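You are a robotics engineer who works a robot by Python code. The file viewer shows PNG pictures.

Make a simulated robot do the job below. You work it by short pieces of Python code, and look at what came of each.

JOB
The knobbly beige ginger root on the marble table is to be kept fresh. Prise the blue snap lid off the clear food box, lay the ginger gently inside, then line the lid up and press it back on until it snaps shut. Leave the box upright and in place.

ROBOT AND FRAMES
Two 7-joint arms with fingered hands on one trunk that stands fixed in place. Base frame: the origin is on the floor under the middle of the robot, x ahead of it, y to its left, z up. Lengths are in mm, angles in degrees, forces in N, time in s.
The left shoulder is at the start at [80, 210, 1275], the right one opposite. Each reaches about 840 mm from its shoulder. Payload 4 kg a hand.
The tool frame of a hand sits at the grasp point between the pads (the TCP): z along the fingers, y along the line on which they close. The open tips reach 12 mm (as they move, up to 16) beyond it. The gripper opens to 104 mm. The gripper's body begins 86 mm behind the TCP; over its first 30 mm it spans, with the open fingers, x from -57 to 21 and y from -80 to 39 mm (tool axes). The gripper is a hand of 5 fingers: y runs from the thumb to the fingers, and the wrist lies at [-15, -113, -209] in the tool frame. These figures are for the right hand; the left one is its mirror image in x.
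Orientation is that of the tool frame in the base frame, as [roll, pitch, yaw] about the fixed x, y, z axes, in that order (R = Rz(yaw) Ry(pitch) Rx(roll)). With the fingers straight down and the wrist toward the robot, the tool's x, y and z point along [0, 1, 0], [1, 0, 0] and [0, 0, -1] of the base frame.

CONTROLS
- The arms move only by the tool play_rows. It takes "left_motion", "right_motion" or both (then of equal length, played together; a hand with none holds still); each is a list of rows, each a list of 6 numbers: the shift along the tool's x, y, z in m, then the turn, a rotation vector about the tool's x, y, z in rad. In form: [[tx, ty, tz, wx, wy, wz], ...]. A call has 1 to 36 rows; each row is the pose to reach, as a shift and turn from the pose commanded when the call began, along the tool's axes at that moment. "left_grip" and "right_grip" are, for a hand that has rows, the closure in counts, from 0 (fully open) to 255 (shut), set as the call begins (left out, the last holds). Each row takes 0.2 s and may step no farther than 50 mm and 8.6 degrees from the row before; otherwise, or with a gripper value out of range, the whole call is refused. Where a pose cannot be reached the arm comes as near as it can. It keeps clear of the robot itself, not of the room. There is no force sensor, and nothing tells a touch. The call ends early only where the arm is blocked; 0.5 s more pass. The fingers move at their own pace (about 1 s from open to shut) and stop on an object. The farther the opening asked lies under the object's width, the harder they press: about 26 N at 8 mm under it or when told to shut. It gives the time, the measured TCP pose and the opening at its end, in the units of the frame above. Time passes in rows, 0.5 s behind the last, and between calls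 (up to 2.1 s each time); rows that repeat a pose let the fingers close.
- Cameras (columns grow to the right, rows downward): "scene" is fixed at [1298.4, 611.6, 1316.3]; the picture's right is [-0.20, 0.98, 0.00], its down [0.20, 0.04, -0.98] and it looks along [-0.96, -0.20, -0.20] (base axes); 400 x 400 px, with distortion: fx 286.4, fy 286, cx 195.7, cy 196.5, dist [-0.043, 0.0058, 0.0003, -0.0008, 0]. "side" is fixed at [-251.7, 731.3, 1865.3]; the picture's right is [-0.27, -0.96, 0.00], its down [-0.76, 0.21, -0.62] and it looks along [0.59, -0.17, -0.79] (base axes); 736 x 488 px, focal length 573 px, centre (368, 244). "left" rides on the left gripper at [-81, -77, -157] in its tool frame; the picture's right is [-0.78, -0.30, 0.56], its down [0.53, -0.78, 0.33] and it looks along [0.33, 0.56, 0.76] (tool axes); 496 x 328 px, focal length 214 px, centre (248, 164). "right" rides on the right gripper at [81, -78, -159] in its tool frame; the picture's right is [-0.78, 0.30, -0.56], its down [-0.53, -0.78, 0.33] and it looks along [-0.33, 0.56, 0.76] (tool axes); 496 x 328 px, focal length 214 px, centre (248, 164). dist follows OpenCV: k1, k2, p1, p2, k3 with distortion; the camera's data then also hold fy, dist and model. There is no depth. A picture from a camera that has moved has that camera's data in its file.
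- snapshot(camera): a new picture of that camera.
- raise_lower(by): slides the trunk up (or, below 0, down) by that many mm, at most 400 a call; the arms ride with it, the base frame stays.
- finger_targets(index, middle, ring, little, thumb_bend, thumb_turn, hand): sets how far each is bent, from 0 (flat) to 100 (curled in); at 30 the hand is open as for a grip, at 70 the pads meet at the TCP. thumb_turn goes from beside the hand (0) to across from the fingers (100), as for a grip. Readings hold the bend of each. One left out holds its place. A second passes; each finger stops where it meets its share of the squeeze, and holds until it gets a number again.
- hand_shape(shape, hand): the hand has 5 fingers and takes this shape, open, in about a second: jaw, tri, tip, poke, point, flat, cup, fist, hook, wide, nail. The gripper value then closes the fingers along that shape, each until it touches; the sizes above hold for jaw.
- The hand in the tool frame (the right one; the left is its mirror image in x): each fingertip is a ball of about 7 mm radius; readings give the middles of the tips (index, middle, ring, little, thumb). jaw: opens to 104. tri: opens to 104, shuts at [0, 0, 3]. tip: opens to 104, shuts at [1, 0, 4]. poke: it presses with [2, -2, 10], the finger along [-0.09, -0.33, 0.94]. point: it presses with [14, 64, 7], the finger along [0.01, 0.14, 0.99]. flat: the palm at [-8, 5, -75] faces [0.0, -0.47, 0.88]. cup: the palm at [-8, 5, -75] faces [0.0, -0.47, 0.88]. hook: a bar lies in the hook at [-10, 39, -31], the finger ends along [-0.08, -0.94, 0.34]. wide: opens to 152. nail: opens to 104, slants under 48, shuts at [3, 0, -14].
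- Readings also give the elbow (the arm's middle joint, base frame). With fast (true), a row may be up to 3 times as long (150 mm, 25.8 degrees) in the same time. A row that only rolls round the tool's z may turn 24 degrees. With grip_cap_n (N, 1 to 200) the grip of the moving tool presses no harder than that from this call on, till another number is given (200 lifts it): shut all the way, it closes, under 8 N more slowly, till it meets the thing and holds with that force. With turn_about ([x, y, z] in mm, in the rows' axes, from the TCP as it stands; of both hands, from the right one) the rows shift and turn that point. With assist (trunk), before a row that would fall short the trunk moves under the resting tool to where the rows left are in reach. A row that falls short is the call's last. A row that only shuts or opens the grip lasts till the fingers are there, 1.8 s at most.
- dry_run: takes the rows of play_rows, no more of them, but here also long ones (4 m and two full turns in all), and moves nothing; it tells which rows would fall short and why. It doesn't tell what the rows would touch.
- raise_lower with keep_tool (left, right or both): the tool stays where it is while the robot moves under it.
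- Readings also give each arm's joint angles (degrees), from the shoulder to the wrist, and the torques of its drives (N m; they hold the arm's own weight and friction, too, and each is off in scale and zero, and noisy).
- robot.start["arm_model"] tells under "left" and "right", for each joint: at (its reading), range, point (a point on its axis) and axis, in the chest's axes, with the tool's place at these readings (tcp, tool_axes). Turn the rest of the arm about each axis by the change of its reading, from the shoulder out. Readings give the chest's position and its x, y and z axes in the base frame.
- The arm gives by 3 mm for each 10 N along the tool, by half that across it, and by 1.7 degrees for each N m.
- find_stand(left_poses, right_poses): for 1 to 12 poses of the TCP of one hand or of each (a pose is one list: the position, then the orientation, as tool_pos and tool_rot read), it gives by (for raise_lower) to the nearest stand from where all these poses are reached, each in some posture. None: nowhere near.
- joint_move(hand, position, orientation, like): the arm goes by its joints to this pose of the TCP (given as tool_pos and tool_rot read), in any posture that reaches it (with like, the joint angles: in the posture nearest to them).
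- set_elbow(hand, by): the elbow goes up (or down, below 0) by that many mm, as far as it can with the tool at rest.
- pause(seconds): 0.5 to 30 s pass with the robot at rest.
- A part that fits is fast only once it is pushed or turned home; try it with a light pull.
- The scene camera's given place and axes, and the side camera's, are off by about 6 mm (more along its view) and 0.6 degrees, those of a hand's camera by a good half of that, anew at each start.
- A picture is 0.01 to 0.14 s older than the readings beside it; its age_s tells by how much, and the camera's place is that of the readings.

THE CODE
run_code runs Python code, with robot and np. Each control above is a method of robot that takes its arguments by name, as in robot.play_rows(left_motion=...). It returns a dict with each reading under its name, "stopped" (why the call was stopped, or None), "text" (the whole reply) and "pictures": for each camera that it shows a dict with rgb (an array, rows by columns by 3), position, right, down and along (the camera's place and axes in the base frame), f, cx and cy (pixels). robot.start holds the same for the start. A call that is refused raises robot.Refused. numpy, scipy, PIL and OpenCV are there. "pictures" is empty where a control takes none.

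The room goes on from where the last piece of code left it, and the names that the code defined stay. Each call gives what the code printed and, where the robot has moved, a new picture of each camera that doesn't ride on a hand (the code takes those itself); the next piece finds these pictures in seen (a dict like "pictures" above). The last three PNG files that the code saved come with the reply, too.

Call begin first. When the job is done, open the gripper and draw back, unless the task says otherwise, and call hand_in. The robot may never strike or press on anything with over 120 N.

Request:
begin()

```text
The code runs in /workdir/runs/start0.
clock: 0.0
left_tool_pos: [350.0, 486.4, 1171.7]
left_tool_rot: [-179.9, 0.1, 90.0]
left_width: 103.8
left_shape: jaw
left_bend: [30.0, 30.0, 30.0, 30.0, 30.0, 97.0]
left_fingertips: [[-5.9, 57.8, 3.2], [11.7, 59.1, 4.0], [28.2, 59.9, 0.5], [42.6, 57.2, -19.2], [-0.3, -59.2, 2.1]]
left_joint angles: [82.6, 61.1, -25.4, 102.1, 65.7, -115.4, -12.0]
left_joint torques: [0.6, 11.27, 2.89, 2.03, 0.29, 1.0, -0.11]
left_elbow: [104.2, 462.3, 1111.4]
right_tool_pos: [591.3, 14.1, 1193.8]
right_tool_rot: [-180.0, 0.1, 90.0]
right_width: 103.5
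right_shape: jaw
right_bend: [30.0, 30.0, 30.0, 30.0, 30.0, 97.0]
right_fingertips: [[6.3, 57.5, 3.0], [-10.6, 58.7, 3.8], [-28.1, 58.5, -0.3], [-42.5, 56.4, -19.1], [0.2, -58.9, 1.4]]
right_joint angles: [-5.3, 77.9, -38.4, 71.4, 22.2, -106.2, 41.0]
right_joint torques: [-0.12, 9.03, 3.31, 3.83, -0.36, 0.49, -0.25]
right_elbow: [369.8, -197.8, 1196.4]
trunk travel left (down, up): [-650.0, 190.0]
chest position: [3.4, 2.4, 1274.5]
chest axes: [[1.0, 0.0, -0.0024], [0.0, 1.0, -0.0015], [0.0024, 0.0015, 1.0]]
at 0 s; pictures: scene, side
```

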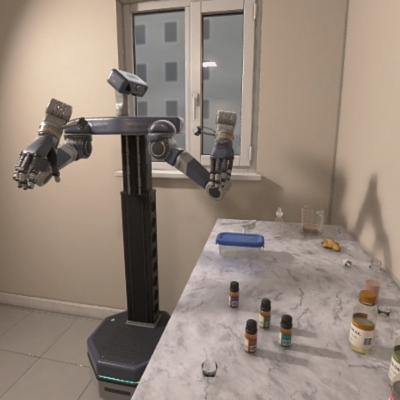

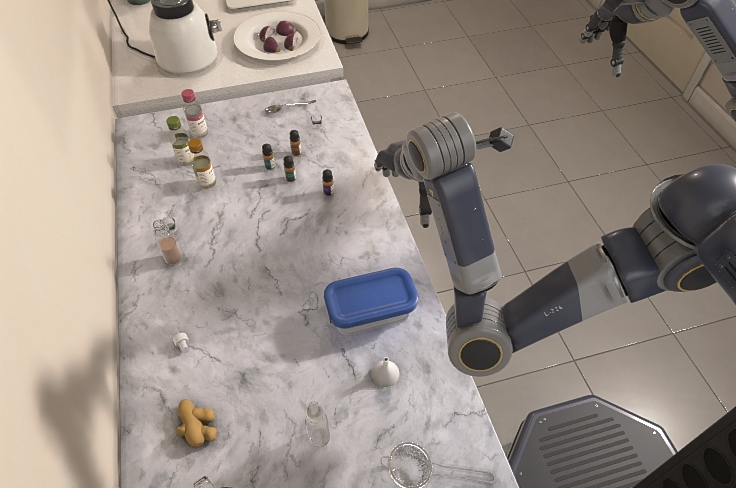

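```python
import numpy as np, cv2, json
from PIL import Image
st=robot.start
print(st.keys())
for k,p in st['pictures'].items():
    print(k,{a:(b if a!='rgb' else b.shape) for a,b in p.items()})
print(json.dumps(st['arm_model'],default=lambda o:np.array(o).tolist()))
def up(img,name,box=None,s=3):
    im=Image.fromarray(np.asarray(img).astype(np.uint8))
    if box: im=im.crop(box)
    im=im.resize((int(im.width*s),int(im.height*s)),Image.BICUBIC); im.save(name)
up(st['pictures']['side']['rgb'],'a.png',(150,230,450,480),4)
up(st['pictures']['scene']['rgb'],'b.png',(180,180,400,330),5)
r=robot.snapshot(camera='left')
print({a:(b if a!='rgb' else b.shape) for a,b in r['pictures']['left'].items()})
up(r['pictures']['left']['rgb'],'c.png',None,2)
```

```text
dict_keys(['stopped', 'text', 'clock', 'left_tool_pos', 'left_tool_rot', 'left_width', 'left_shape', 'left_bend', 'left_fingertips', 'left_joint angles', 'left_joint torques', 'left_elbow', 'right_tool_pos', 'right_tool_rot', 'right_width', 'right_shape', 'right_bend', 'right_fingertips', 'right_joint angles', 'right_joint torques', 'right_elbow', 'trunk travel left (down, up)', 'chest position', 'chest axes', 'pictures', 'arm_model'])
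scene {'position': array([1298.4,  611.6, 1316.3]), 'right': array([-0.2049,  0.9788,  0.    ]), 'down': array([ 0.1962,  0.0411, -0.9797]), 'along': array([-0.9589, -0.2007, -0.2004]), 'f': 286.4, 'cx': 195.7, 'cy': 196.5, 'fy': 286.0, 'dist': array([-0.043 ,  0.0058,  0.0003, -0.0008,  0.    ]), 'model': 'radial', 'age_s': 0.136, 'rgb': (400, 400, 3)}
right {'position': array([ 514.1,   94. , 1351.7]), 'right': array([ 0.2985, -0.7749,  0.5572]), 'down': array([-0.7768, -0.5364, -0.3298]), 'along': array([ 0.5544, -0.3345, -0.7621]), 'f': 213.9, 'cx': 248.0, 'cy': 164.0, 'age_s': 0.112, 'rgb': (328, 496, 3)}
left {'position': array([ 272.8,  408. , 1328.9]), 'right': array([-0.297 , -0.7772, -0.5548]), 'down': array([-0.7765,  0.5347, -0.3333]), 'along': array([ 0.5556,  0.3319, -0.7623]), 'f': 213.9, 'cx': 248.0, 'cy': 164.0, 'age_s': 0.124, 'rgb': (328, 496, 3)}
side {'position': array([-251.7,  731.3, 1865.3]), 'right': array([-0.2698, -0.9629,  0.    ]), 'down': array([-0.7578,  0.2123, -0.617 ]), 'along': array([ 0.5941, -0.1664, -0.787 ]), 'f': 572.6, 'cx': 368.0, 'cy': 244.0, 'age_s': 0.132, 'rgb': (488, 736, 3)}
{"left": {"at": [82.61, 61.08, -25.39, 102.11, 65.67, -115.38, -11.99], "range": [[-107.0, 107.0], [-66.0, 124.0], [-147.0, 147.0], [2.0, 147.0], [-164.0, 164.0], [-115.0, 115.0], [-172.0, 172.0]], "point": [[76.7, 207.9, 70.6], [76.9, 208.0, 0.6], [87.1, 286.2, -42.8], [101.4, 461.1, -159.8], [139.9, 460.4, -69.6], [230.7, 498.4, 109.1], [273.0, 498.5, 53.3]], "axis": [[-0.0024, -0.0015, 1.0], [0.9917, -0.1287, 0.0022], [-0.1138, -0.8688, 0.482], [0.8702, -0.3213, -0.3736], [-0.4449, -0.1863, -0.876], [0.1655, -0.9784, 0.124], [-0.6046, -0.0013, 0.7965]], "slides": [false, false, false, false, false, false, false], "tcp": [344.9, 483.8, -99.8], "tool_axes":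 [[-0.0001, 1.0, 0.0016], [1.0, 0.0001, 0.0035], [0.0035, 0.0016, -1.0]]}, "right": {"at": [-5.34, 77.94, -38.39, 71.39, 22.23, -106.17, 40.97], "range": [[-107.0, 107.0], [-66.0, 124.0], [-147.0, 147.0], [2.0, 147.0], [-164.0, 164.0], [-115.0, 115.0], [-172.0, 172.0]], "point": [[76.7, -212.1, 70.0], [76.9, -212.0, 0.0], [164.6, -203.8, -18.6], [367.1, -197.2, -77.3], [388.5, -134.6, -5.0], [471.9, -6.4, 130.0], [514.3, -6.2, 74.3]], "axis": [[0.0024, 0.0015, -1.0], [0.0931, -0.9957, -0.0013], [0.9742, 0.0914, -0.2064], [0.2007, -0.7692, 0.6066], [0.4089, 0.6285, 0.6617], [0.5225, -0.7557, 0.3949], [0.6048, 0.002, -0.7964]], "slides": [false, false, false, false, false, false, false], "tcp": [586.2, 9.1, -78.8], "tool_axes": [[-0.0004, 1.0, 0.0022], [1.0, 0.0004, 0.0037], [0.0037, 0.0022, -1.0]]}}
{'position': array([ 272.8,  408. , 1328.9]), 'right': array([-0.297 , -0.7772, -0.5548]), 'down': array([-0.7765,  0.5347, -0.3333]), 'along': array([ 0.5556,  0.3319, -0.7623]), 'f': 213.9, 'cx': 248.0, 'cy': 164.0, 'age_s': 0.124, 'rgb': (328, 496, 3)}
at 0 s; pictures: a.png, b.png, c.png
```

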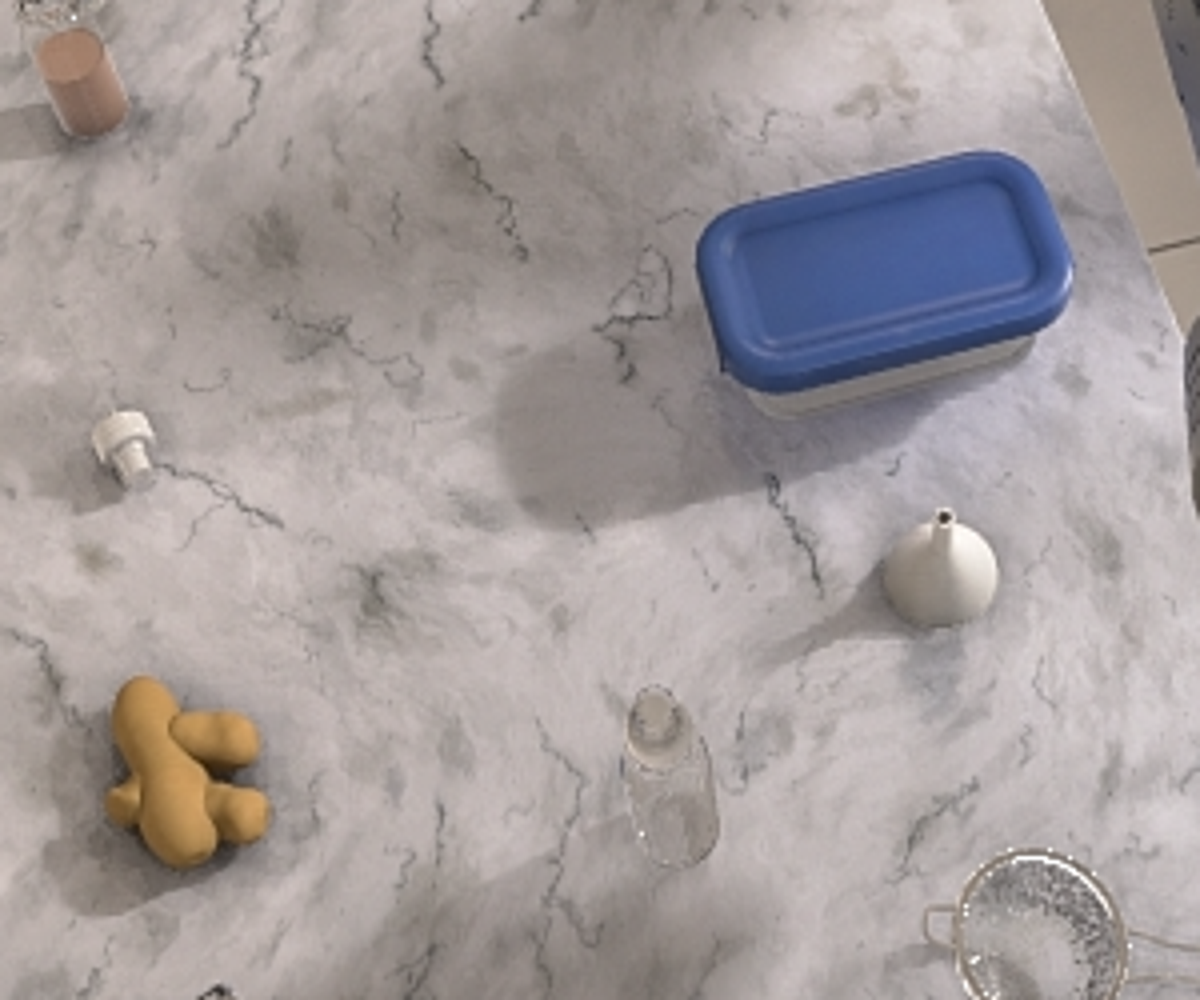

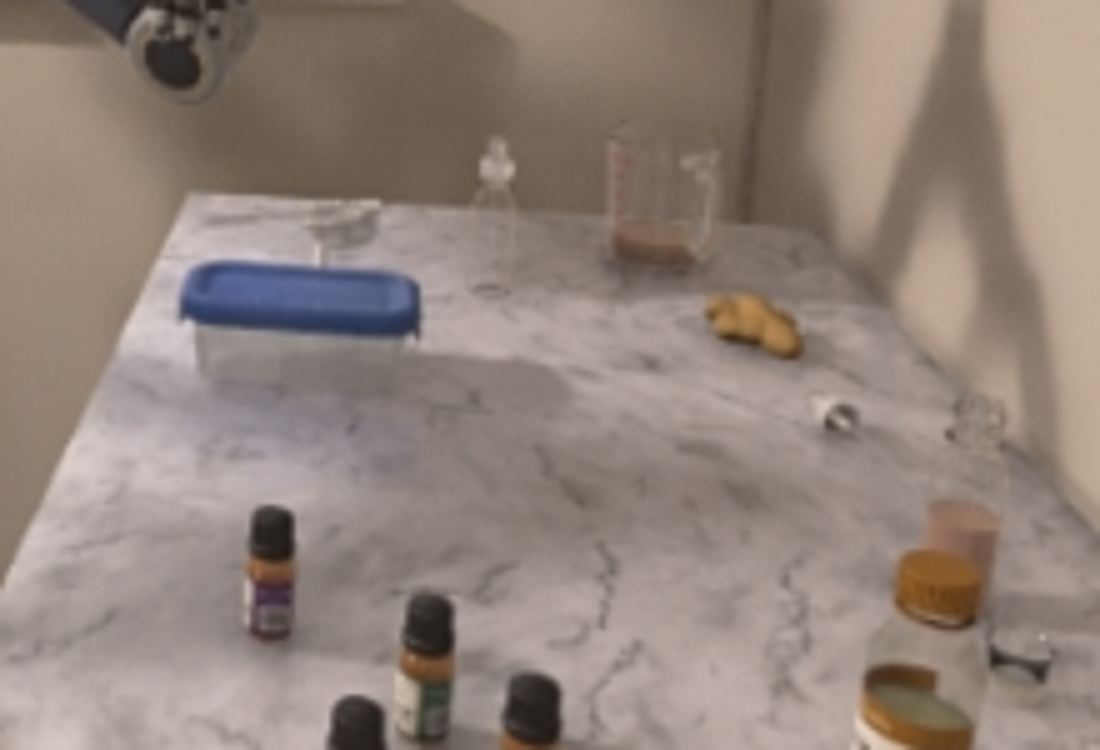

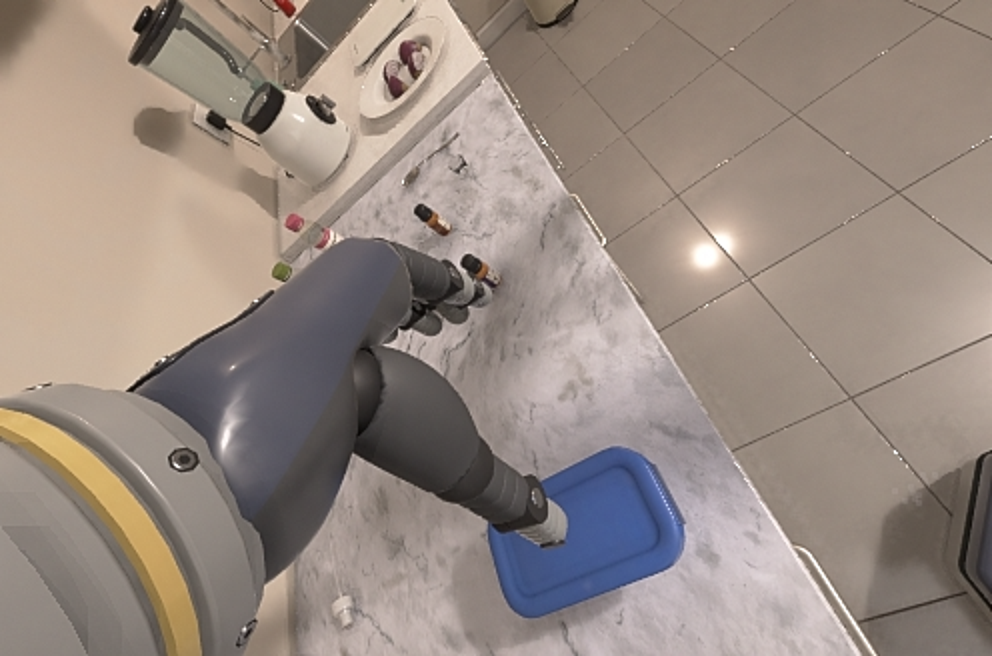

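```python
from scipy.spatial.transform import Rotation as Rot
np.set_printoptions(precision=1,suppress=True,linewidth=160)
def ray(p,u,v):
    f=p['f'];fy=p.get('fy',f)
    if 'dist' in p:
        K=np.array([[f,0,p['cx']],[0,fy,p['cy']],[0,0,1.]])
        x,y=cv2.undistortPoints(np.array([[[u,v]]],float),K,np.array(p['dist'],float))[0,0]
    else: x,y=(u-p['cx'])/f,(v-p['cy'])/fy
    d=np.array(p['along'])+x*np.array(p['right'])+y*np.array(p['down'])
    return np.array(p['position'],float),d/np.linalg.norm(d)
def proj(p,P):
    P=np.atleast_2d(np.array(P,float))-p['position']
    x=P@p['right'];y=P@p['down'];z=P@p['along'];x=x/z;y=y/z
    if 'dist' in p:
        k1,k2,p1,p2,k3=p['dist'];r2=x*x+y*y;c=1+k1*r2+k2*r2**2+k3*r2**3
        x,y=x*c+2*p1*x*y+p2*(r2+2*x*x),y*c+p1*(r2+2*y*y)+2*p2*x*y
    return np.stack([p['cx']+p['f']*x,p['cy']+p.get('fy',p['f'])*y],1)
def onz(p,u,v,z):
    o,d=ray(p,u,v);return o+d*(z-o[2])/d[2]
def tri(*obs):
    A=np.zeros((3,3));b=np.zeros(3);rs=[]
    for p,u,v in obs:
        o,d=ray(p,u,v);M=np.eye(3)-np.outer(d,d);A+=M;b+=M@o;rs.append((o,M))
    X=np.linalg.solve(A,b)
    return X,[round(float(np.linalg.norm(M@(X-o))),1) for o,M in rs]
S0=st['pictures']['side'];C0=st['pictures']['scene'];L0=st['pictures']['left']
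print('lid centre',tri((S0,371,295),(C0,240.5,237.5),(L0,292,264)))
print('ginger',tri((S0,195,423),(C0,330,244)))
print('stopper',tri((S0,181,340),(C0,347,263),(L0,171.5,304)))
print('bottle cap',tri((S0,328,172),(C0,234.5,283),(L0,234,130)))
print('bottle base',tri((S0,328,193),(C0,234,306),(L0,246,141)))
print('table corner',tri((S0,346,81),(L0,246,37)))
print('funnel tip',tri((S0,386,359),(C0,244,228)))
print('glass bottle top',tri((S0,313.5,406),(C0,279.5,208)))
up(st['pictures']['right']['rgb'],'c.png',None,2)
```

```text
lid centre (array([315.2, 565.1, 963.1]), [4.2, 6.3, 8.3])
ginger (array([172.6, 912.8, 915.5]), [3.5, 3.5])
stopper (array([348.7, 924.4, 911.3]), [6.3, 4.3, 6.9])
bottle cap (array([647.9, 571.1, 965.9]), [1.4, 2.2, 2.9])
bottle base (array([647.6, 574.4, 902.8]), [3.6, 0.7, 3.4])
table corner (array([1054.2,  427.1,  896.2]), [4.2, 4.2])
funnel tip (array([178.8, 577.2, 960.7]), [1.1, 1.1])
glass bottle top (array([  99.6,  717.6, 1031.9]), [1.0, 1.0])
at 0 s; pictures: c.png
```

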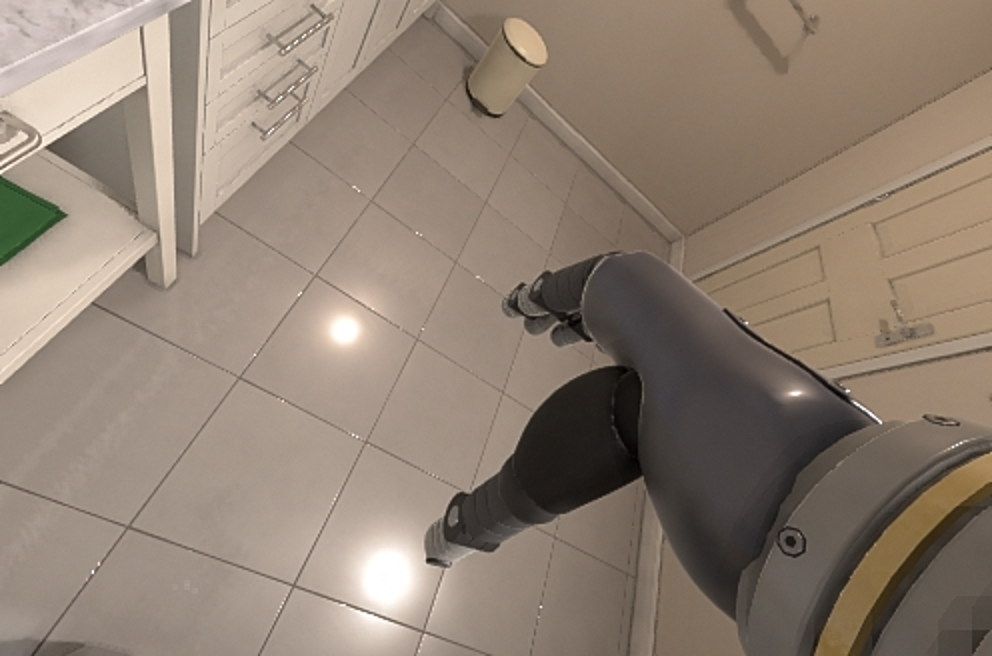

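```python
last={k:v for k,v in st.items() if k!='pictures'}
def upd(r):
    for k,v in r.items():
        if k!='pictures': last[k]=v
    return r
def R_of(rpy): return Rot.from_euler('xyz',rpy,degrees=True).as_matrix()
def rpy_of(R): return Rot.from_matrix(R).as_euler('xyz',degrees=True)
def pose(h): return np.array(last[h+'_tool_pos'],float),R_of(last[h+'_tool_rot'])
cmd={h:pose(h) for h in('left','right')}
def sync(h): cmd[h]=pose(h)
def Rax(y,z):
    z=np.array(z,float);z/=np.linalg.norm(z);y=np.array(y,float);y-=z*(y@z);y/=np.linalg.norm(y)
    return np.stack([np.cross(y,z),y,z],1)
def rot(ax,deg): 
    ax=np.array(ax,float);return Rot.from_rotvec(ax/np.linalg.norm(ax)*np.radians(deg)).as_matrix()
def rows_to(h,ways,step=25,astep=6,n=None):
    p0,R0=cmd[h];rows=[];pp,RR=p0,R0
    for p,R in ways:
        p=np.array(p,float);R=RR if R is None else R
        rv=Rot.from_matrix(RR.T@R).as_rotvec()
        k=n or max(1,int(np.ceil(max(np.linalg.norm(p-pp)/step,np.degrees(np.linalg.norm(rv))/astep))))
        for i in range(1,k+1):
            pi=pp+(p-pp)*i/k;Ri=RR@Rot.from_rotvec(rv*i/k).as_matrix()
            rows.append(list(R0.T@(pi-p0)/1000)+list(Rot.from_matrix(R0.T@Ri).as_rotvec()))
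        pp,RR=p,R
    return rows,(pp,RR)
def rep(h):
    p,R=pose(h);e=np.degrees(np.linalg.norm(Rot.from_matrix(cmd[h][1].T@R).as_rotvec()))
    print(h,'pos',p,'rot',np.array(last[h+'_tool_rot']),'err',p-cmd[h][0],round(e,1),'w',last[h+'_width'],'q',last[h+'_joint angles'],'elb',last[h+'_elbow'])
def go(h,p,R=None,step=25,astep=6,grip=None,n=None,hold=0,quiet=False,**kw):
    rows,end=rows_to(h,[(p,R)],step,astep,n)
    if len(rows)+hold>36:
        p0,R0=cmd[h];R1=R0 if R is None else R
        Rm=R0@Rot.from_rotvec(Rot.from_matrix(R0.T@R1).as_rotvec()/2).as_matrix()
        r=go(h,(p0+np.array(p))/2,Rm,step,astep,grip,quiet=True,**kw)
        if r['stopped']: return r
        return go(h,p,R1,step,astep,grip,hold=hold,quiet=quiet,**kw)
    rows+= [rows[-1]]*hold
    a={h+'_motion':rows}
    if grip is not None:a[h+'_grip']=grip
    r=upd(robot.play_rows(**a,**kw));cmd[h]=end
    if r['stopped']:
        print('STOPPED',r['stopped']);rep(h);sync(h)
    elif not quiet: rep(h)
    return r
def dry(h,p,R=None,**k):
    rows,end=rows_to(h,[(p,R)],40,8)
    r=robot.dry_run(**{h+'_motion':rows});print(r['text']);return r
def snap(c,name=None,s=2,box=None):
    r=upd(robot.snapshot(camera=c));p=r['pictures'][c]
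    if name: up(p['rgb'],name,box,s)
    return p
def stand(h,poses):
    r=robot.find_stand(**{h+'_poses':[list(map(float,p))+list(map(float,rpy_of(R))) for p,R in poses]});print(r['text']);return r
for z in (963,):
  for nm,uv in dict(a=(324,294),b=(340,328),c=(417,300),d=(398,268)).items(): print(nm,onz(S0,*uv,z))
Rd=lambda yaw:Rax([np.cos(np.radians(yaw)),np.sin(np.radians(yaw)),0],[0,0,-1])
stand('left',[([315,565,960],Rd(0))])
stand('left',[([315,565,960],Rd(90))])
stand('left',[([172,912,915],Rd(90))])
stand('right',[([315,520,930],Rax([1,0,0],[0,1,-0.3]))])
stand('right',[([315,520,930],Rax([1,0,0],[0,1,0]))])
stand('right',[([315,520,930],Rax([0,1,0],[0,0,-1]))])
stand('right',[([315,520,930],Rax([0,1,1],[0,1,-1]))])
```

```text
a [337. 652. 963.]
b [258.4 640.6 963. ]
c [277.4 488.5 963. ]
d [356.8 500.5 963. ]
by: 0.0
by: 0.0
by: None
by: -300.0
code3:63: UserWarning: Gimbal lock detected. Setting third angle to zero since it is not possible to uniquely determine all angles.
  stand('right',[([315,520,930],Rax([1,0,0],[0,1,0]))])
by: -300.0
by: None
by: -200.0
at 0 s; pictures: scene, side
```

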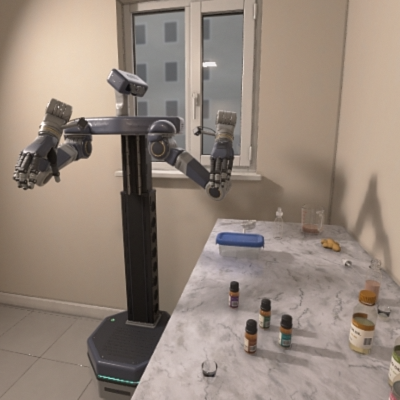

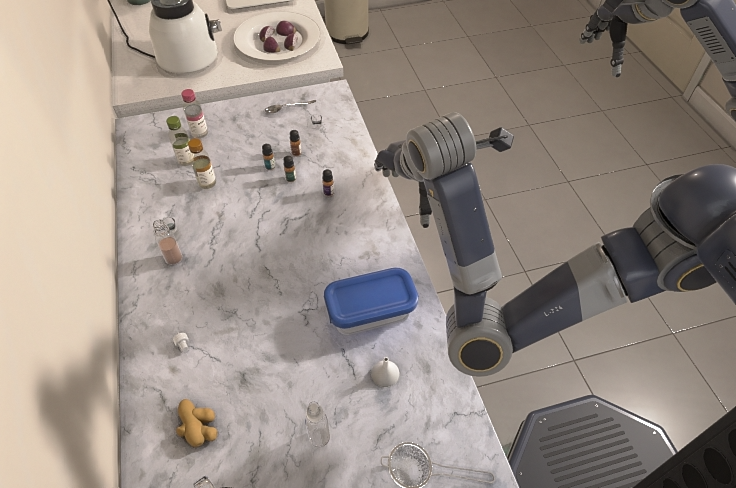

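```python
r=go('left',[330,560,1110],Rd(0))
L1=snap('left','a.png',2.5)
r=go('left',[310,600,1070],Rd(25))
L2=snap('left','b.png',2.5)
```

```text
left pos [ 330.2  559.3 1111.2] rot [-179.9    0.2   90. ] err [ 0.2 -0.7  1.2] 0.2 w 103.7 q [93.9, 57.1, -34.3, 91.6, 66.1, -104.2, -28.4] elb [52.4, 452.9, 1100.7]
left pos [ 310.3  600.3 1071.7] rot [-180.    -0.2  115.2] err [0.3 0.3 1.7] 0.3 w 103.7 q [97.2, 49.4, -35.8, 95.6, 48.8, -97.0, -14.7] elb [40.5, 424.5, 1067.7]
at 3 s; pictures: scene, side, a.png, b.png
```

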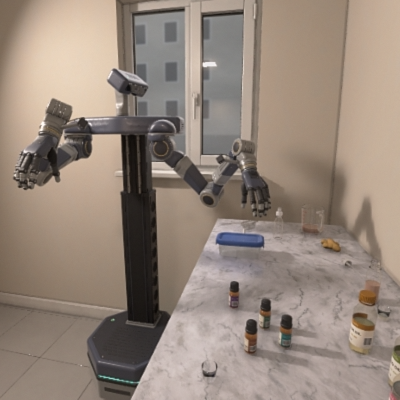

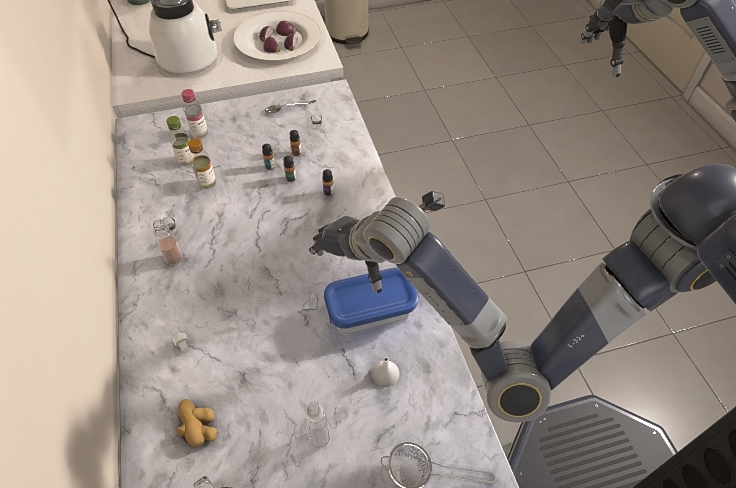

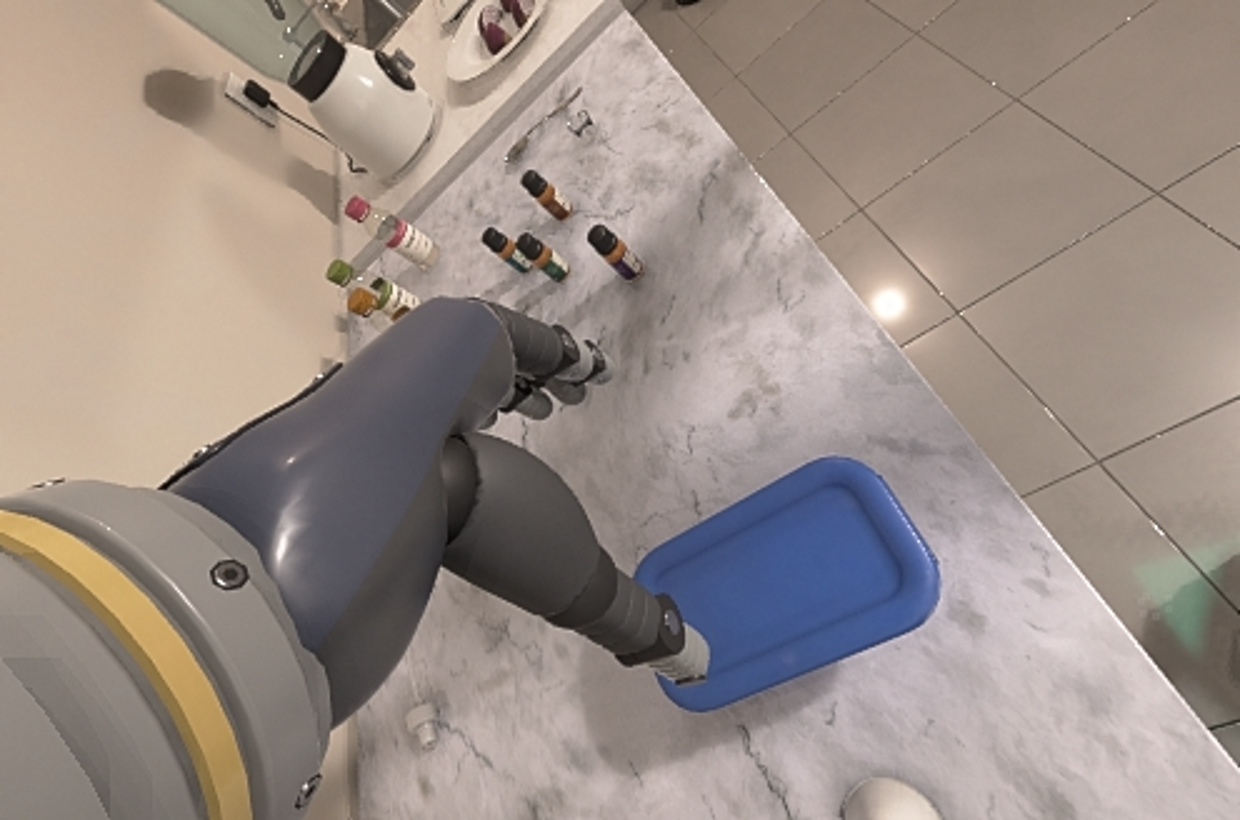

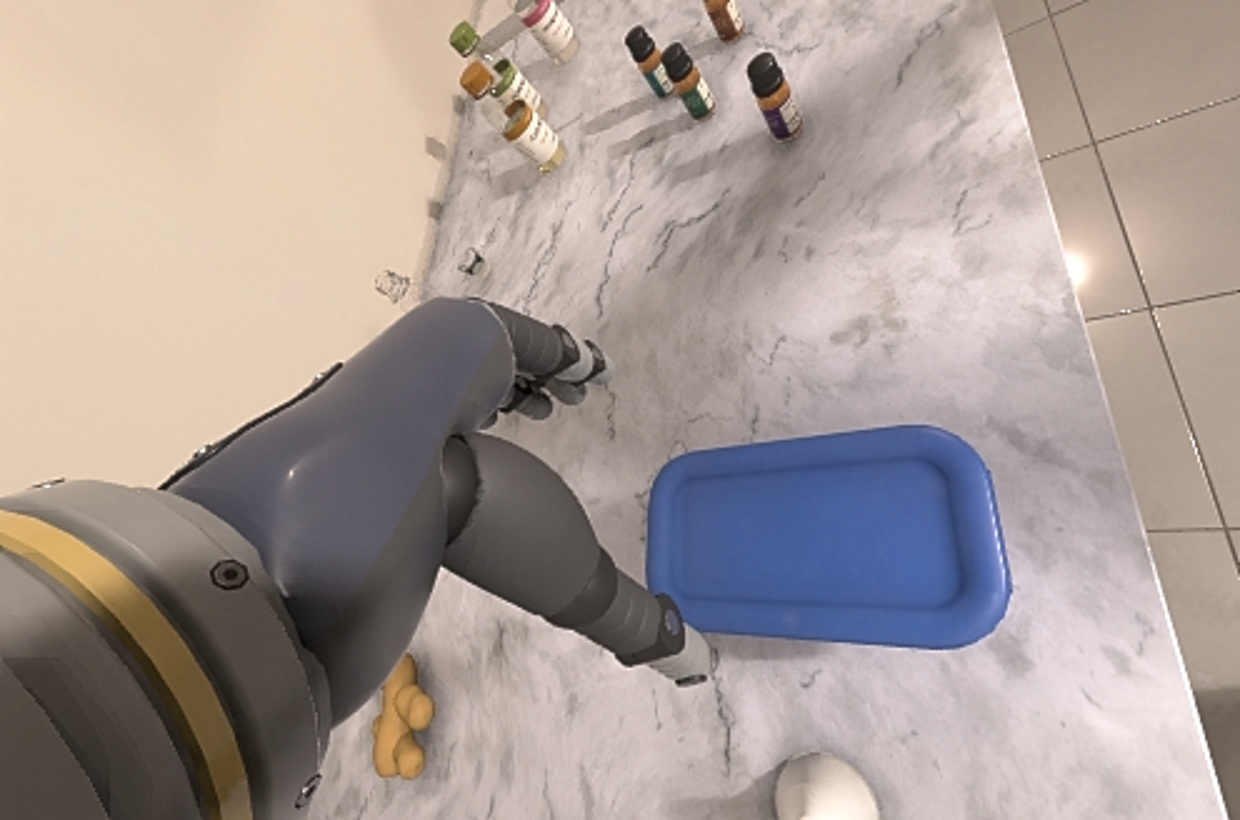

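```python
from scipy.optimize import least_squares
AM=st['arm_model']
CA=np.array(st['chest axes']).T; CP0=np.array(st['chest position'])
def fk(h,q,cz=None):
    m=AM[h];R=np.eye(3);t=np.zeros(3);pts=[]
    for i in range(7):
        a=np.array(m['axis'][i]);p=np.array(m['point'][i])
        pts.append(R@p+t)
        Ri=Rot.from_rotvec(a/np.linalg.norm(a)*np.radians(q[i]-m['at'][i])).as_matrix()
        t=R@(p-Ri@p)+t;R=R@Ri
    cp=CP0.copy();cp[2]=last['chest position'][2] if cz is None else cz
    P=CA@(R@np.array(m['tcp'])+t)+cp
    return P,CA@R@np.array(m['tool_axes']).T,np.array([CA@x+cp for x in pts])
for h in('left','right'):
    P,R,pts=fk(h,last[h+'_joint angles']);print(P,rpy_of(R),last[h+'_tool_pos'],last[h+'_tool_rot']);print(pts)
def ik(h,p,R,cz,q0=None,elb=None,margin=3):
    m=AM[h];lo,hi=np.array(m['range']).T;lo=lo+margin;hi=hi-margin
    q0=np.clip(np.array(last[h+'_joint angles'] if q0 is None else q0,float),lo+.1,hi-.1)
    def f(q):
        P,RR,pts=fk(h,q,cz)
        e=list(P-p)+list(Rot.from_matrix(R.T@RR).as_rotvec()*300)+list((q-q0)*0.005)
        if elb is not None:e.append((pts[3][2]-elb)*0.02)
        return e
    s=least_squares(f,q0,bounds=(lo,hi),max_nfev=60)
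    P,RR,pts=fk(h,s.x,cz)
    return s.x,np.linalg.norm(P-p),np.degrees(np.linalg.norm(Rot.from_matrix(R.T@RR).as_rotvec())),pts
# lid outline
def bluemask(p):
    a=p['rgb'].astype(int);m=((a[...,2]-a[...,0])>35)&((a[...,2]-a[...,1])>20)
    n,l,s,c=cv2.connectedComponentsWithStats(m.astype(np.uint8));i=1+np.argmax(s[1:,4]);return (l==i)
for nm,p in dict(S0=S0,L0=L0,L1=L1,L2=L2).items():
    m=bluemask(p);c=max(cv2.findContours(m.astype(np.uint8),cv2.RETR_EXTERNAL,cv2.CHAIN_APPROX_NONE)[0],key=len)[:,0]
    for z in(950,960):
        P=np.array([onz(p,u,v,z) for u,v in c]);print(nm,z,cv2.minAreaRect(P[:,:2].astype(np.float32)))
up(seen['scene']['rgb'],'a.png',(205,220,275,265),14)
up(seen['side']['rgb'],'b.png',(310,255,430,345),9)
```

```text
[ 307.6  600.  1073.8] [180.   -0.2 115.2] [310.3, 600.3, 1071.7] [-180.0, -0.2, 115.2]
[[  80.3  210.4 1345.9]
 [  80.3  210.4 1275.9]
 [  71.7  278.2 1217.3]
 [  41.4  424.5 1068.4]
 [  92.4  458.3 1145.1]
 [ 198.7  564.5 1283.1]
 [ 236.7  582.6 1227.2]]
[ 589.6   11.8 1195. ] [180.   -0.1  90. ] [591.1, 14.4, 1194.0] [-180.0, 0.1, 90.0]
[[  80.3 -209.6 1345.9]
 [  80.3 -209.6 1275.9]
 [ 167.9 -201.3 1257. ]
 [ 370.2 -194.6 1197.7]
 [ 391.9 -131.9 1269.8]
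 [ 475.9   -3.4 1404.2]
 [ 518.1   -3.3 1348.3]]
S0 950 ((316.9421081542969, 565.0845336914062), (171.77976989746094, 104.1607894897461), 89.95764923095703)
S0 960 ((310.7294921875, 566.9005737304688), (169.9029998779297, 103.02276611328125), 89.95765686035156)
L0 950 ((323.04730224609375, 572.5633544921875), (174.6200714111328, 98.8269271850586), 89.66748046875)
L0 960 ((321.72119140625, 568.22021484375), (170.01148986816406, 96.2186279296875), 89.66740417480469)
L1 950 ((323.0379333496094, 570.8353881835938), (171.26449584960938, 100.47230529785156), 89.40049743652344)
L1 960 ((320.8110656738281, 567.9659423828125), (165.8957061767578, 97.32272338867188), 89.40052795410156)
L2 950 ((320.1676025390625, 580.0796508789062), (100.4088134765625, 174.6650390625), 0.07509306073188782)
L2 960 ((318.5152587890625, 577.056640625), (96.80736541748047, 168.4001922607422), 0.07510985434055328)
at 3 s; pictures: a.png, b.png
```

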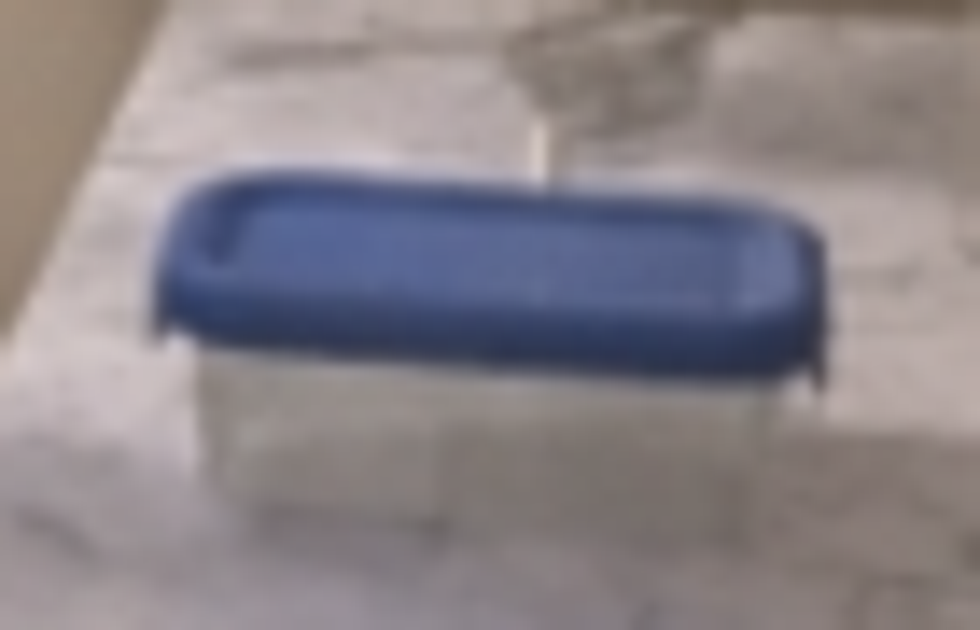

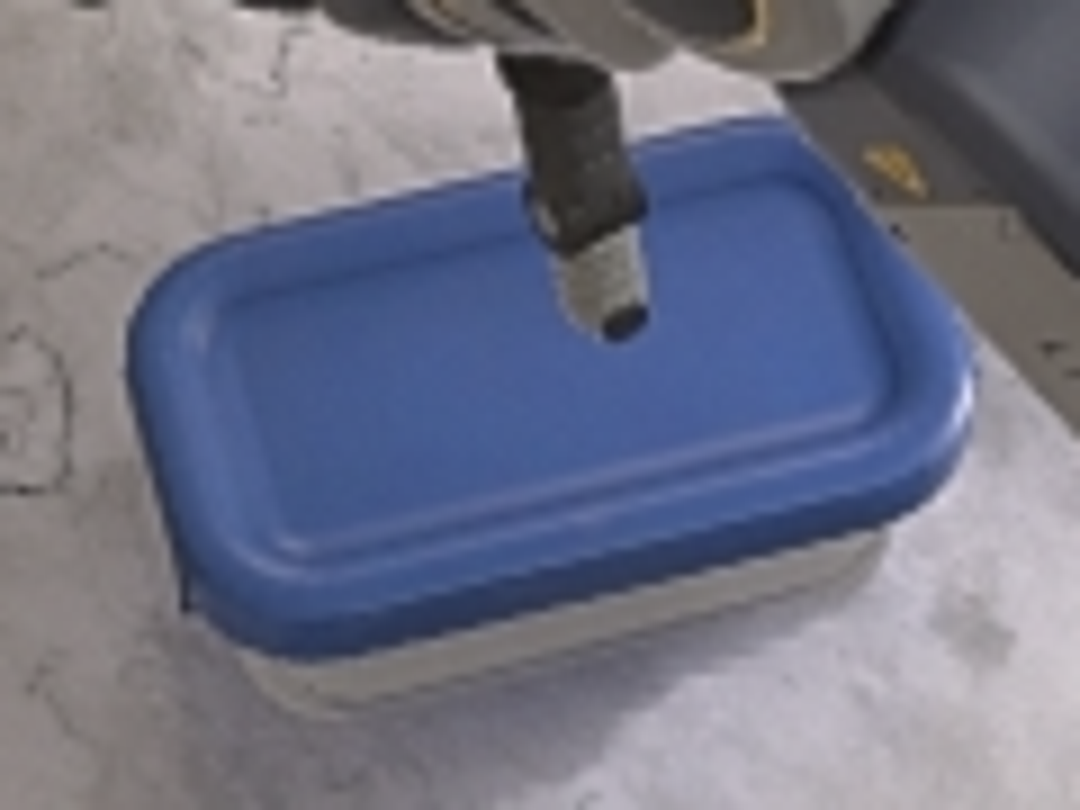

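```python
def Rhold(pitch,yaw=0):
    # right hand: z toward +Y pitched down, y toward +X
    return rot([0,0,1],yaw)@Rax([1,0,0],[0,np.cos(np.radians(pitch)),-np.sin(np.radians(pitch))])
import time
t=time.time()
for cz in (1175,1125,1075,1025,975):
    for pitch in (10,25,40):
        q,e,a,pts=ik('right',np.array([320,530,935.]),Rhold(pitch),cz,q0=[-60,80,-40,40,20,-30,40])
        print(cz,pitch,q,round(e,1),round(a,1),'elb',pts[3],'wr',pts[5])
print(time.time()-t)
for cz in (1175,1075,1025):
  for elb in (cz-200,cz-80,cz+50):
    q,e,a,pts=ik('left',np.array([320,540,952.]),Rd(0),cz,elb=elb)
    print('L',cz,q,round(e,1),round(a,1),'elb',pts[3],'wr',pts[5])
for cz in (1175,1075,1025):
  for yaw in (45,90,135):
    q,e,a,pts=ik('left',np.array([172,912,915.]),Rd(yaw),cz,elb=cz)
    print('G',cz,yaw,q,round(e,1),round(a,1),'elb',pts[3],'wr',pts[5])
```

```text
1175 10 [-79.   60.1  15.5  16.7  63.5  22.3  10.9] 0.0 0.0 elb [ 122.7   37.4 1009. ] wr [206.5 321.3 956.6]
1175 25 [-75.7  62.8  -6.4  21.5 -54.4 -30.4 140.8] 0.0 0.0 elb [ 146.2   39.6 1020.3] wr [ 206.6  333.9 1009.9]
1175 40 [-74.2  75.6 -47.1   8.9  -4.8 -39.9 126.2] 0.0 0.0 elb [ 172.7   62.7 1087.3] wr [ 206.6  360.  1058. ]
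1125 10 [-91.4  69.3  78.4  28.8  -4.4  10.8  20.3] 0.0 0.0 elb [  53.8   69.1 1015.4] wr [206.4 321.3 956.6]
1125 25 [-74.6  63.7  -8.7  29.6 -42.1 -36.2 128.6] 0.0 0.0 elb [152.1  40.4 974.3] wr [ 206.6  333.9 1009.9]
1125 40 [-73.1  76.  -31.   17.2 -14.2 -46.9 117.4] 0.0 0.0 elb [ 173.8   62.  1036.1] wr [ 206.6  360.  1058. ]
1075 10 [-74.1  59.9  -7.9  35.9 -55.9 -29.4 147.3] 0.0 0.0 elb [151.2  29.8 907.6] wr [206.6 321.2 956.6]
1075 25 [-76.5  66.3  -1.5  34.1 -40.2 -40.2 118.2] 0.0 0.0 elb [143.1  49.5 936.1] wr [ 206.6  333.9 1009.8]
1075 40 [-73.6  79.  -22.5  20.2 -17.6 -51.6 111. ] 0.0 0.0 elb [169.5  67.5 999.6] wr [ 206.6  360.  1058. ]
1025 10 [-72.2  63.2 -13.   40.1 -43.4 -34.6 138. ] 0.0 0.0 elb [163.9  35.7 872.7] wr [206.6 321.2 956.6]
1025 25 [-72.1  71.1 -15.9  36.  -26.5 -47.1 117.6] 0.0 0.0 elb [171.   52.8 909.6] wr [ 206.6  333.9 1009.8]
1025 40 [-71.4  85.5 -38.3  19.7  -1.  -55.6 110.6] 0.0 0.0 elb [187.   68.8 986. ] wr [ 206.6  360.  1058. ]
975 10 [-70.3  68.  -17.8  41.9 -34.  -39.6 132.5] 0.0 0.0 elb [177.3  43.6 845.1] wr [206.6 321.2 956.6]
975 25 [-68.7  77.7 -27.7  35.6 -14.6 -52.1 117.9] 0.0 0.0 elb [193.9  56.8 894.1] wr [ 206.6  333.9 1009.8]
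975 40 [-74.6  91.  -22.3  15.3 -12.9 -57.1 104.6] 0.0 0.0 elb [167.5  77.9 961.8] wr [ 206.6  360.  1058. ]
3.9180073738098145
L 1175 [104.   50.4 -48.4  97.1  67.  -94.7 -29.7] 0.0 0.0 elb [ 11.9 423.  973.9] wr [ 206.5  555.  1161.3]
L 1175 [104.   50.5 -48.4  97.1  67.  -94.7 -29.7] 0.1 0.0 elb [ 11.8 423.1 974. ] wr [ 206.6  555.  1161.3]
L 1175 [104.   50.5 -48.4  97.1  67.1 -94.7 -29.7] 0.1 0.0 elb [ 11.8 423.2 974.1] wr [ 206.7  555.  1161.4]
L 1075 [  90.    60.   -27.    94.7   66.4 -112.   -23.7] 0.0 0.0 elb [ 71.4 461.2 909.5] wr [ 206.5  554.9 1161.3]
L 1075 [104.   69.8 -47.9  94.7  82.5 -96.5 -19.3] 0.0 0.0 elb [ -1.1 475.5 958.9] wr [ 206.6  555.  1161.3]
L 1075 [104.   69.8 -47.9  94.7  82.5 -96.5 -19.3] 0.1 0.0 elb [ -1.1 475.5 959. ] wr [ 206.7  555.  1161.4]
L 1025 [  91.6   70.   -29.    91.2   74.4 -112.   -18.4] 0.0 0.0 elb [ 63.  486.  906.2] wr [ 206.5  554.9 1161.2]
L 1025 [ 101.6   77.1  -43.6   91.2   86.6 -100.3  -16.4] 0.0 0.0 elb [  8.9 490.9 943.9] wr [ 206.5  554.9 1161.3]
L 1025 [104.   79.5 -47.4  91.1  90.  -96.9 -16.3] 0.1 0.0 elb [ -4.8 490.7 957.4] wr [ 206.6  555.  1161.3]
G 1175 45 [ 92.2  84.9 -88.8   5.  116.5 -55.9 -51.5] 23.8 3.3 elb [  48.7  508.2 1148.1] wr [  83.2  805.8 1122.6]
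G 1175 90 [ 86.9  85.4 -93.4   8.7  83.3 -48.9  15.7] 0.0 0.0 elb [  76.5  510.1 1152. ] wr [ 157.1  798.5 1124.3]
G 1175 135 [  77.7   85.9 -112.1    5.    76.5  -65.4   71.2] 23.7 3.3 elb [ 126.   507.2 1161.1] wr [ 230.4  786.5 1122.5]
G 1075 45 [ 91.2  92.1 -33.6   5.   59.9 -66.3 -47. ] 22.8 3.3 elb [  63.   510.5 1069.3] wr [  82.4  806.5 1118.4]
G 1075 90 [ 86.   92.  -51.5   8.8  44.6 -61.2  12.4] 0.0 0.0 elb [  85.4  511.  1073.2] wr [ 157.1  798.5 1124.3]
G 1075 135 [ 77.3  92.6 -51.7   5.   19.  -74.9  64. ] 22.7 3.3 elb [ 131.1  506.7 1076.4] wr [ 231.3  787.1 1118.4]
G 1025 45 [ 90.3  96.2 -10.1   5.   36.1 -70.6 -45.7] 26.2 3.9 elb [  75.4  510.7 1038. ] wr [  82.2  801.3 1115.1]
G 1025 90 [ 83.3  97.1 -17.9   5.   12.7 -64.9   8.9] 2.3 0.3 elb [ 108.9  509.1 1043.2] wr [ 156.6  795.  1123.2]
G 1025 135 [ 76.4  96.4 -26.5   5.   -5.3 -78.3  60.6] 26.1 3.9 elb [ 142.   504.2 1041. ] wr [ 230.2  781.9 1115.1]
at 3 s; pictures: none, as the robot has not moved
```

```python
cz=1175
for yaw in (0,180):
  for lean in (0,10,20):
    for q0 in ([90,55,-35,95,60,-100,-20],[40,70,-40,90,0,-90,120],[40,70,40,90,-60,-90,150],[40,90,-90,90,60,-60,120]):
      R=rot([1,0,0],-lean)@Rd(yaw)
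      q,e,a,pts=ik('left',np.array([320,540,952.]),R,cz,q0=q0,elb=1100)
      if e<2: print(yaw,lean,q,round(e,1),round(a,1),'elb',pts[3],'wr',pts[5])
for nm,uv in dict(edge1=(346,81),edge2=(446,313),edge3=(518,486),strainer=(410,465),handle=(492,478),funnel=(385,374),bottle=(319,436),jug=(203,484),back=(119,400),pinkb=(172,257)).items(): print(nm,onz(S0,*uv,900))
for nm,uv in dict(c1=(218,219),c2=(343,226),jug=(311,231)).items(): print(nm,onz(C0,*uv,900))
```

```text
0 0 [104.   50.5 -48.4  97.1  67.  -94.7 -29.7] 0.1 0.0 elb [ 11.8 423.1 974. ] wr [ 206.6  555.  1161.3]
0 0 [104.   50.5 -48.4  97.1  67.  -94.7 -29.7] 0.1 0.0 elb [ 11.8 423.1 974. ] wr [ 206.6  555.  1161.3]
0 10 [104.   54.6 -49.9  88.6  76.6 -95.2 -28.1] 0.1 0.0 elb [  8.1 436.7 990.7] wr [ 206.6  591.1 1155.5]
0 10 [104.   54.6 -49.9  88.6  76.6 -95.2 -28.1] 0.1 0.0 elb [  8.1 436.7 990.7] wr [ 206.6  591.1 1155.5]
0 20 [104.   58.6 -53.1  79.7  86.7 -95.2 -27.5] 0.1 0.0 elb [   4.4  448.9 1008.5] wr [ 206.6  625.7 1143.6]
0 20 [104.   58.6 -53.1  79.7  86.7 -95.2 -27.5] 0.1 0.0 elb [   4.4  448.9 1008.5] wr [ 206.6  625.7 1143.6]
180 0 [   9.4   75.6   71.2   68.6 -107.  -109.1   96.2] 0.0 0.0 elb [ 368.5  239.2 1094.5] wr [ 433.5  525.1 1161.2]
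180 0 [   9.3   76.    71.8   68.6 -107.5 -108.7   96.3] 0.0 0.0 elb [ 369.   238.6 1096.3] wr [ 433.5  525.1 1161.2]
180 0 [   9.2   76.4   72.5   68.6 -108.2 -108.3   96.5] 0.0 0.0 elb [ 369.8  237.9 1098.9] wr [ 433.5  525.1 1161.2]
180 0 [  72.   104.8 -116.2   68.5  107.6 -108.7  169. ] 0.2 0.0 elb [ 152.   489.7 1260.3] wr [ 433.6  525.3 1161.2]
180 10 [  15.3   81.4   78.3   60.4 -112.4 -112.    93.6] 0.0 0.0 elb [ 370.9  269.5 1126.1] wr [ 433.5  561.6 1160.6]
180 10 [  15.3   81.4   78.3   60.4 -112.4 -112.    93.6] 0.0 0.0 elb [ 370.9  269.6 1126.1] wr [ 433.5  561.6 1160.6]
180 10 [  15.3   81.4   78.3   60.4 -112.4 -112.    93.6] 0.0 0.0 elb [ 370.9  269.6 1126.1] wr [ 433.5  561.6 1160.6]
180 10 [  71.5  103.  -117.2   60.5  112.4 -112.   158.6] 0.1 0.0 elb [ 155.7  491.2 1251.7] wr [ 433.5  561.6 1160.6]
180 20 [  22.3   90.4   96.3   51.  -126.7 -112.    95.1] 0.0 0.0 elb [ 365.4  305.8 1179.5] wr [ 433.5  597.5 1153.7]
180 20 [  22.3   90.4   96.3   51.  -126.7 -112.    95.1] 0.0 0.0 elb [ 365.4  305.8 1179.5] wr [ 433.5  597.5 1153.7]
180 20 [  22.3   90.4   96.3   51.  -126.7 -112.    95.1] 0.0 0.0 elb [ 365.4  305.8 1179.5] wr [ 433.5  597.5 1153.7]
180 20 [  66.6  104.9 -131.    51.   126.7 -112.   145. ] 0.1 0.0 elb [ 180.3  479.4 1264.8] wr [ 433.5  597.5 1153.7]
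edge1 [1043.3  431.6  900. ]
edge2 [270.6 426.5 900. ]
edge3 [-64.5 428.3 900. ]
strainer [ 13.7 585.3 900. ]
handle [-41.8 463.6 900. ]
funnel [179.4 578.5 900. ]
bottle [100.9 718.9 900. ]
jug [ 75.3 916.  900. ]
back [ 258.7 1044.8  900. ]
pinkb [554.8 933.8 900. ]
c1 [-140.8  429.8  900. ]
c2 [-139.3 1042.9  900. ]
jug [-28.4 874.4 900. ]
at 3 s; pictures: none, as the robot has not moved
```

```python
r=go('left',[360,620,1200],Rd(10))
r=upd(robot.raise_lower(by=-90));print(r['text']);sync('left');sync('right')
dry('right',[340,340,1020],Rhold(20))
```

```text
left pos [ 358.8  621.  1200.3] rot [179.8   0.  100.2] err [-1.2  1.   0.3] 0.3 w 103.7 q [86.6, 74.9, -29.8, 74.3, 64.1, -103.6, -21.3] elb [90.2, 494.2, 1181.5]
clock: 7.2
left_tool_pos: [358.0, 620.6, 1111.6]
left_tool_rot: [179.8, 0.0, 100.2]
left_width: 103.7
left_shape: jaw
left_bend: [30.0, 30.0, 30.0, 30.0, 30.0, 97.0]
left_fingertips: [[-5.9, 57.8, 3.2], [11.7, 59.1, 4.0], [28.2, 59.9, 0.5], [42.6, 57.2, -19.2], [-0.3, -59.2, 2.1]]
left_joint angles: [86.6, 75.5, -29.9, 73.9, 64.5, -103.6, -21.1]
left_joint torques: [1.29, 13.57, 2.93, 3.09, 0.34, 1.07, -0.14]
left_elbow: [89.3, 496.3, 1091.8]
right_tool_pos: [591.1, 12.2, 1104.9]
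right_tool_rot: [-180.0, 0.1, 90.0]
right_width: 103.5
right_shape: jaw
right_bend: [30.0, 30.0, 30.0, 30.0, 30.0, 97.0]
right_fingertips: [[6.3, 57.5, 3.0], [-10.6, 58.7, 3.8], [-28.1, 58.5, -0.3], [-42.5, 56.4, -19.1], [0.2, -58.9, 1.4]]
right_joint angles: [-5.3, 78.3, -38.3, 71.3, 22.5, -106.4, 40.9]
right_joint torques: [-0.06, 8.87, 3.47, 3.62, -0.43, 0.55, -0.18]
right_elbow: [371.1, -196.7, 1102.6]
trunk travel left (down, up): [-560.0, 280.0]
chest position: [3.3, 2.4, 1183.7]
chest axes: [[1.0, 0.0, -0.0022], [0.0, 1.0, -0.0017], [0.0022, 0.0017, 1.0]]
every row is in reach
right fingertips at the last pose, as now bent (base frame): [[397.0, 344.0, 1024.0], [398.0, 339.0, 1008.0], [398.0, 330.0, 993.0], [396.0, 307.0, 986.0], [280.0, 341.0, 1019.0]]
at 7 s; pictures: scene, side
```

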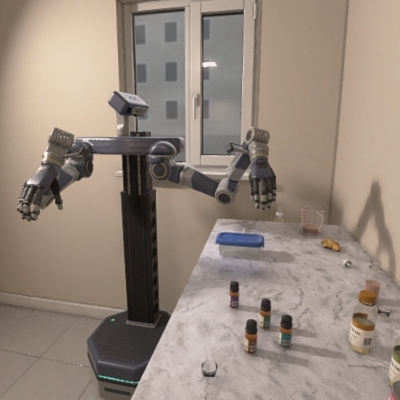

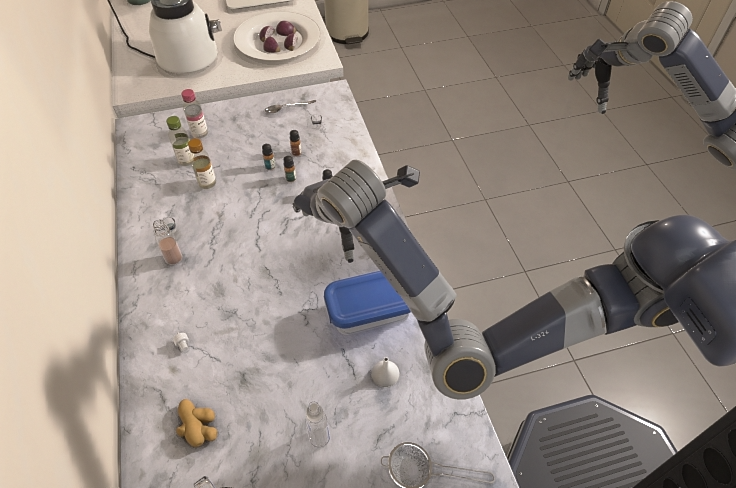

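```python
r=go('right',[380,350,1000],Rhold(15))
R1=snap('right','a.png',2.5)
L3=snap('left','b.png',2.5)
```

```text
right pos [380.1 348.9 999.4] rot [-179.2  -75.2   89.5] err [ 0.1 -1.1 -0.6] 0.4 w 103.9 q [-39.1, 31.8, -33.5, 83.2, -18.8, -38.4, 116.3] elb [198.4, -126.1, 918.4]
at 12 s; pictures: scene, side, a.png, b.png
```

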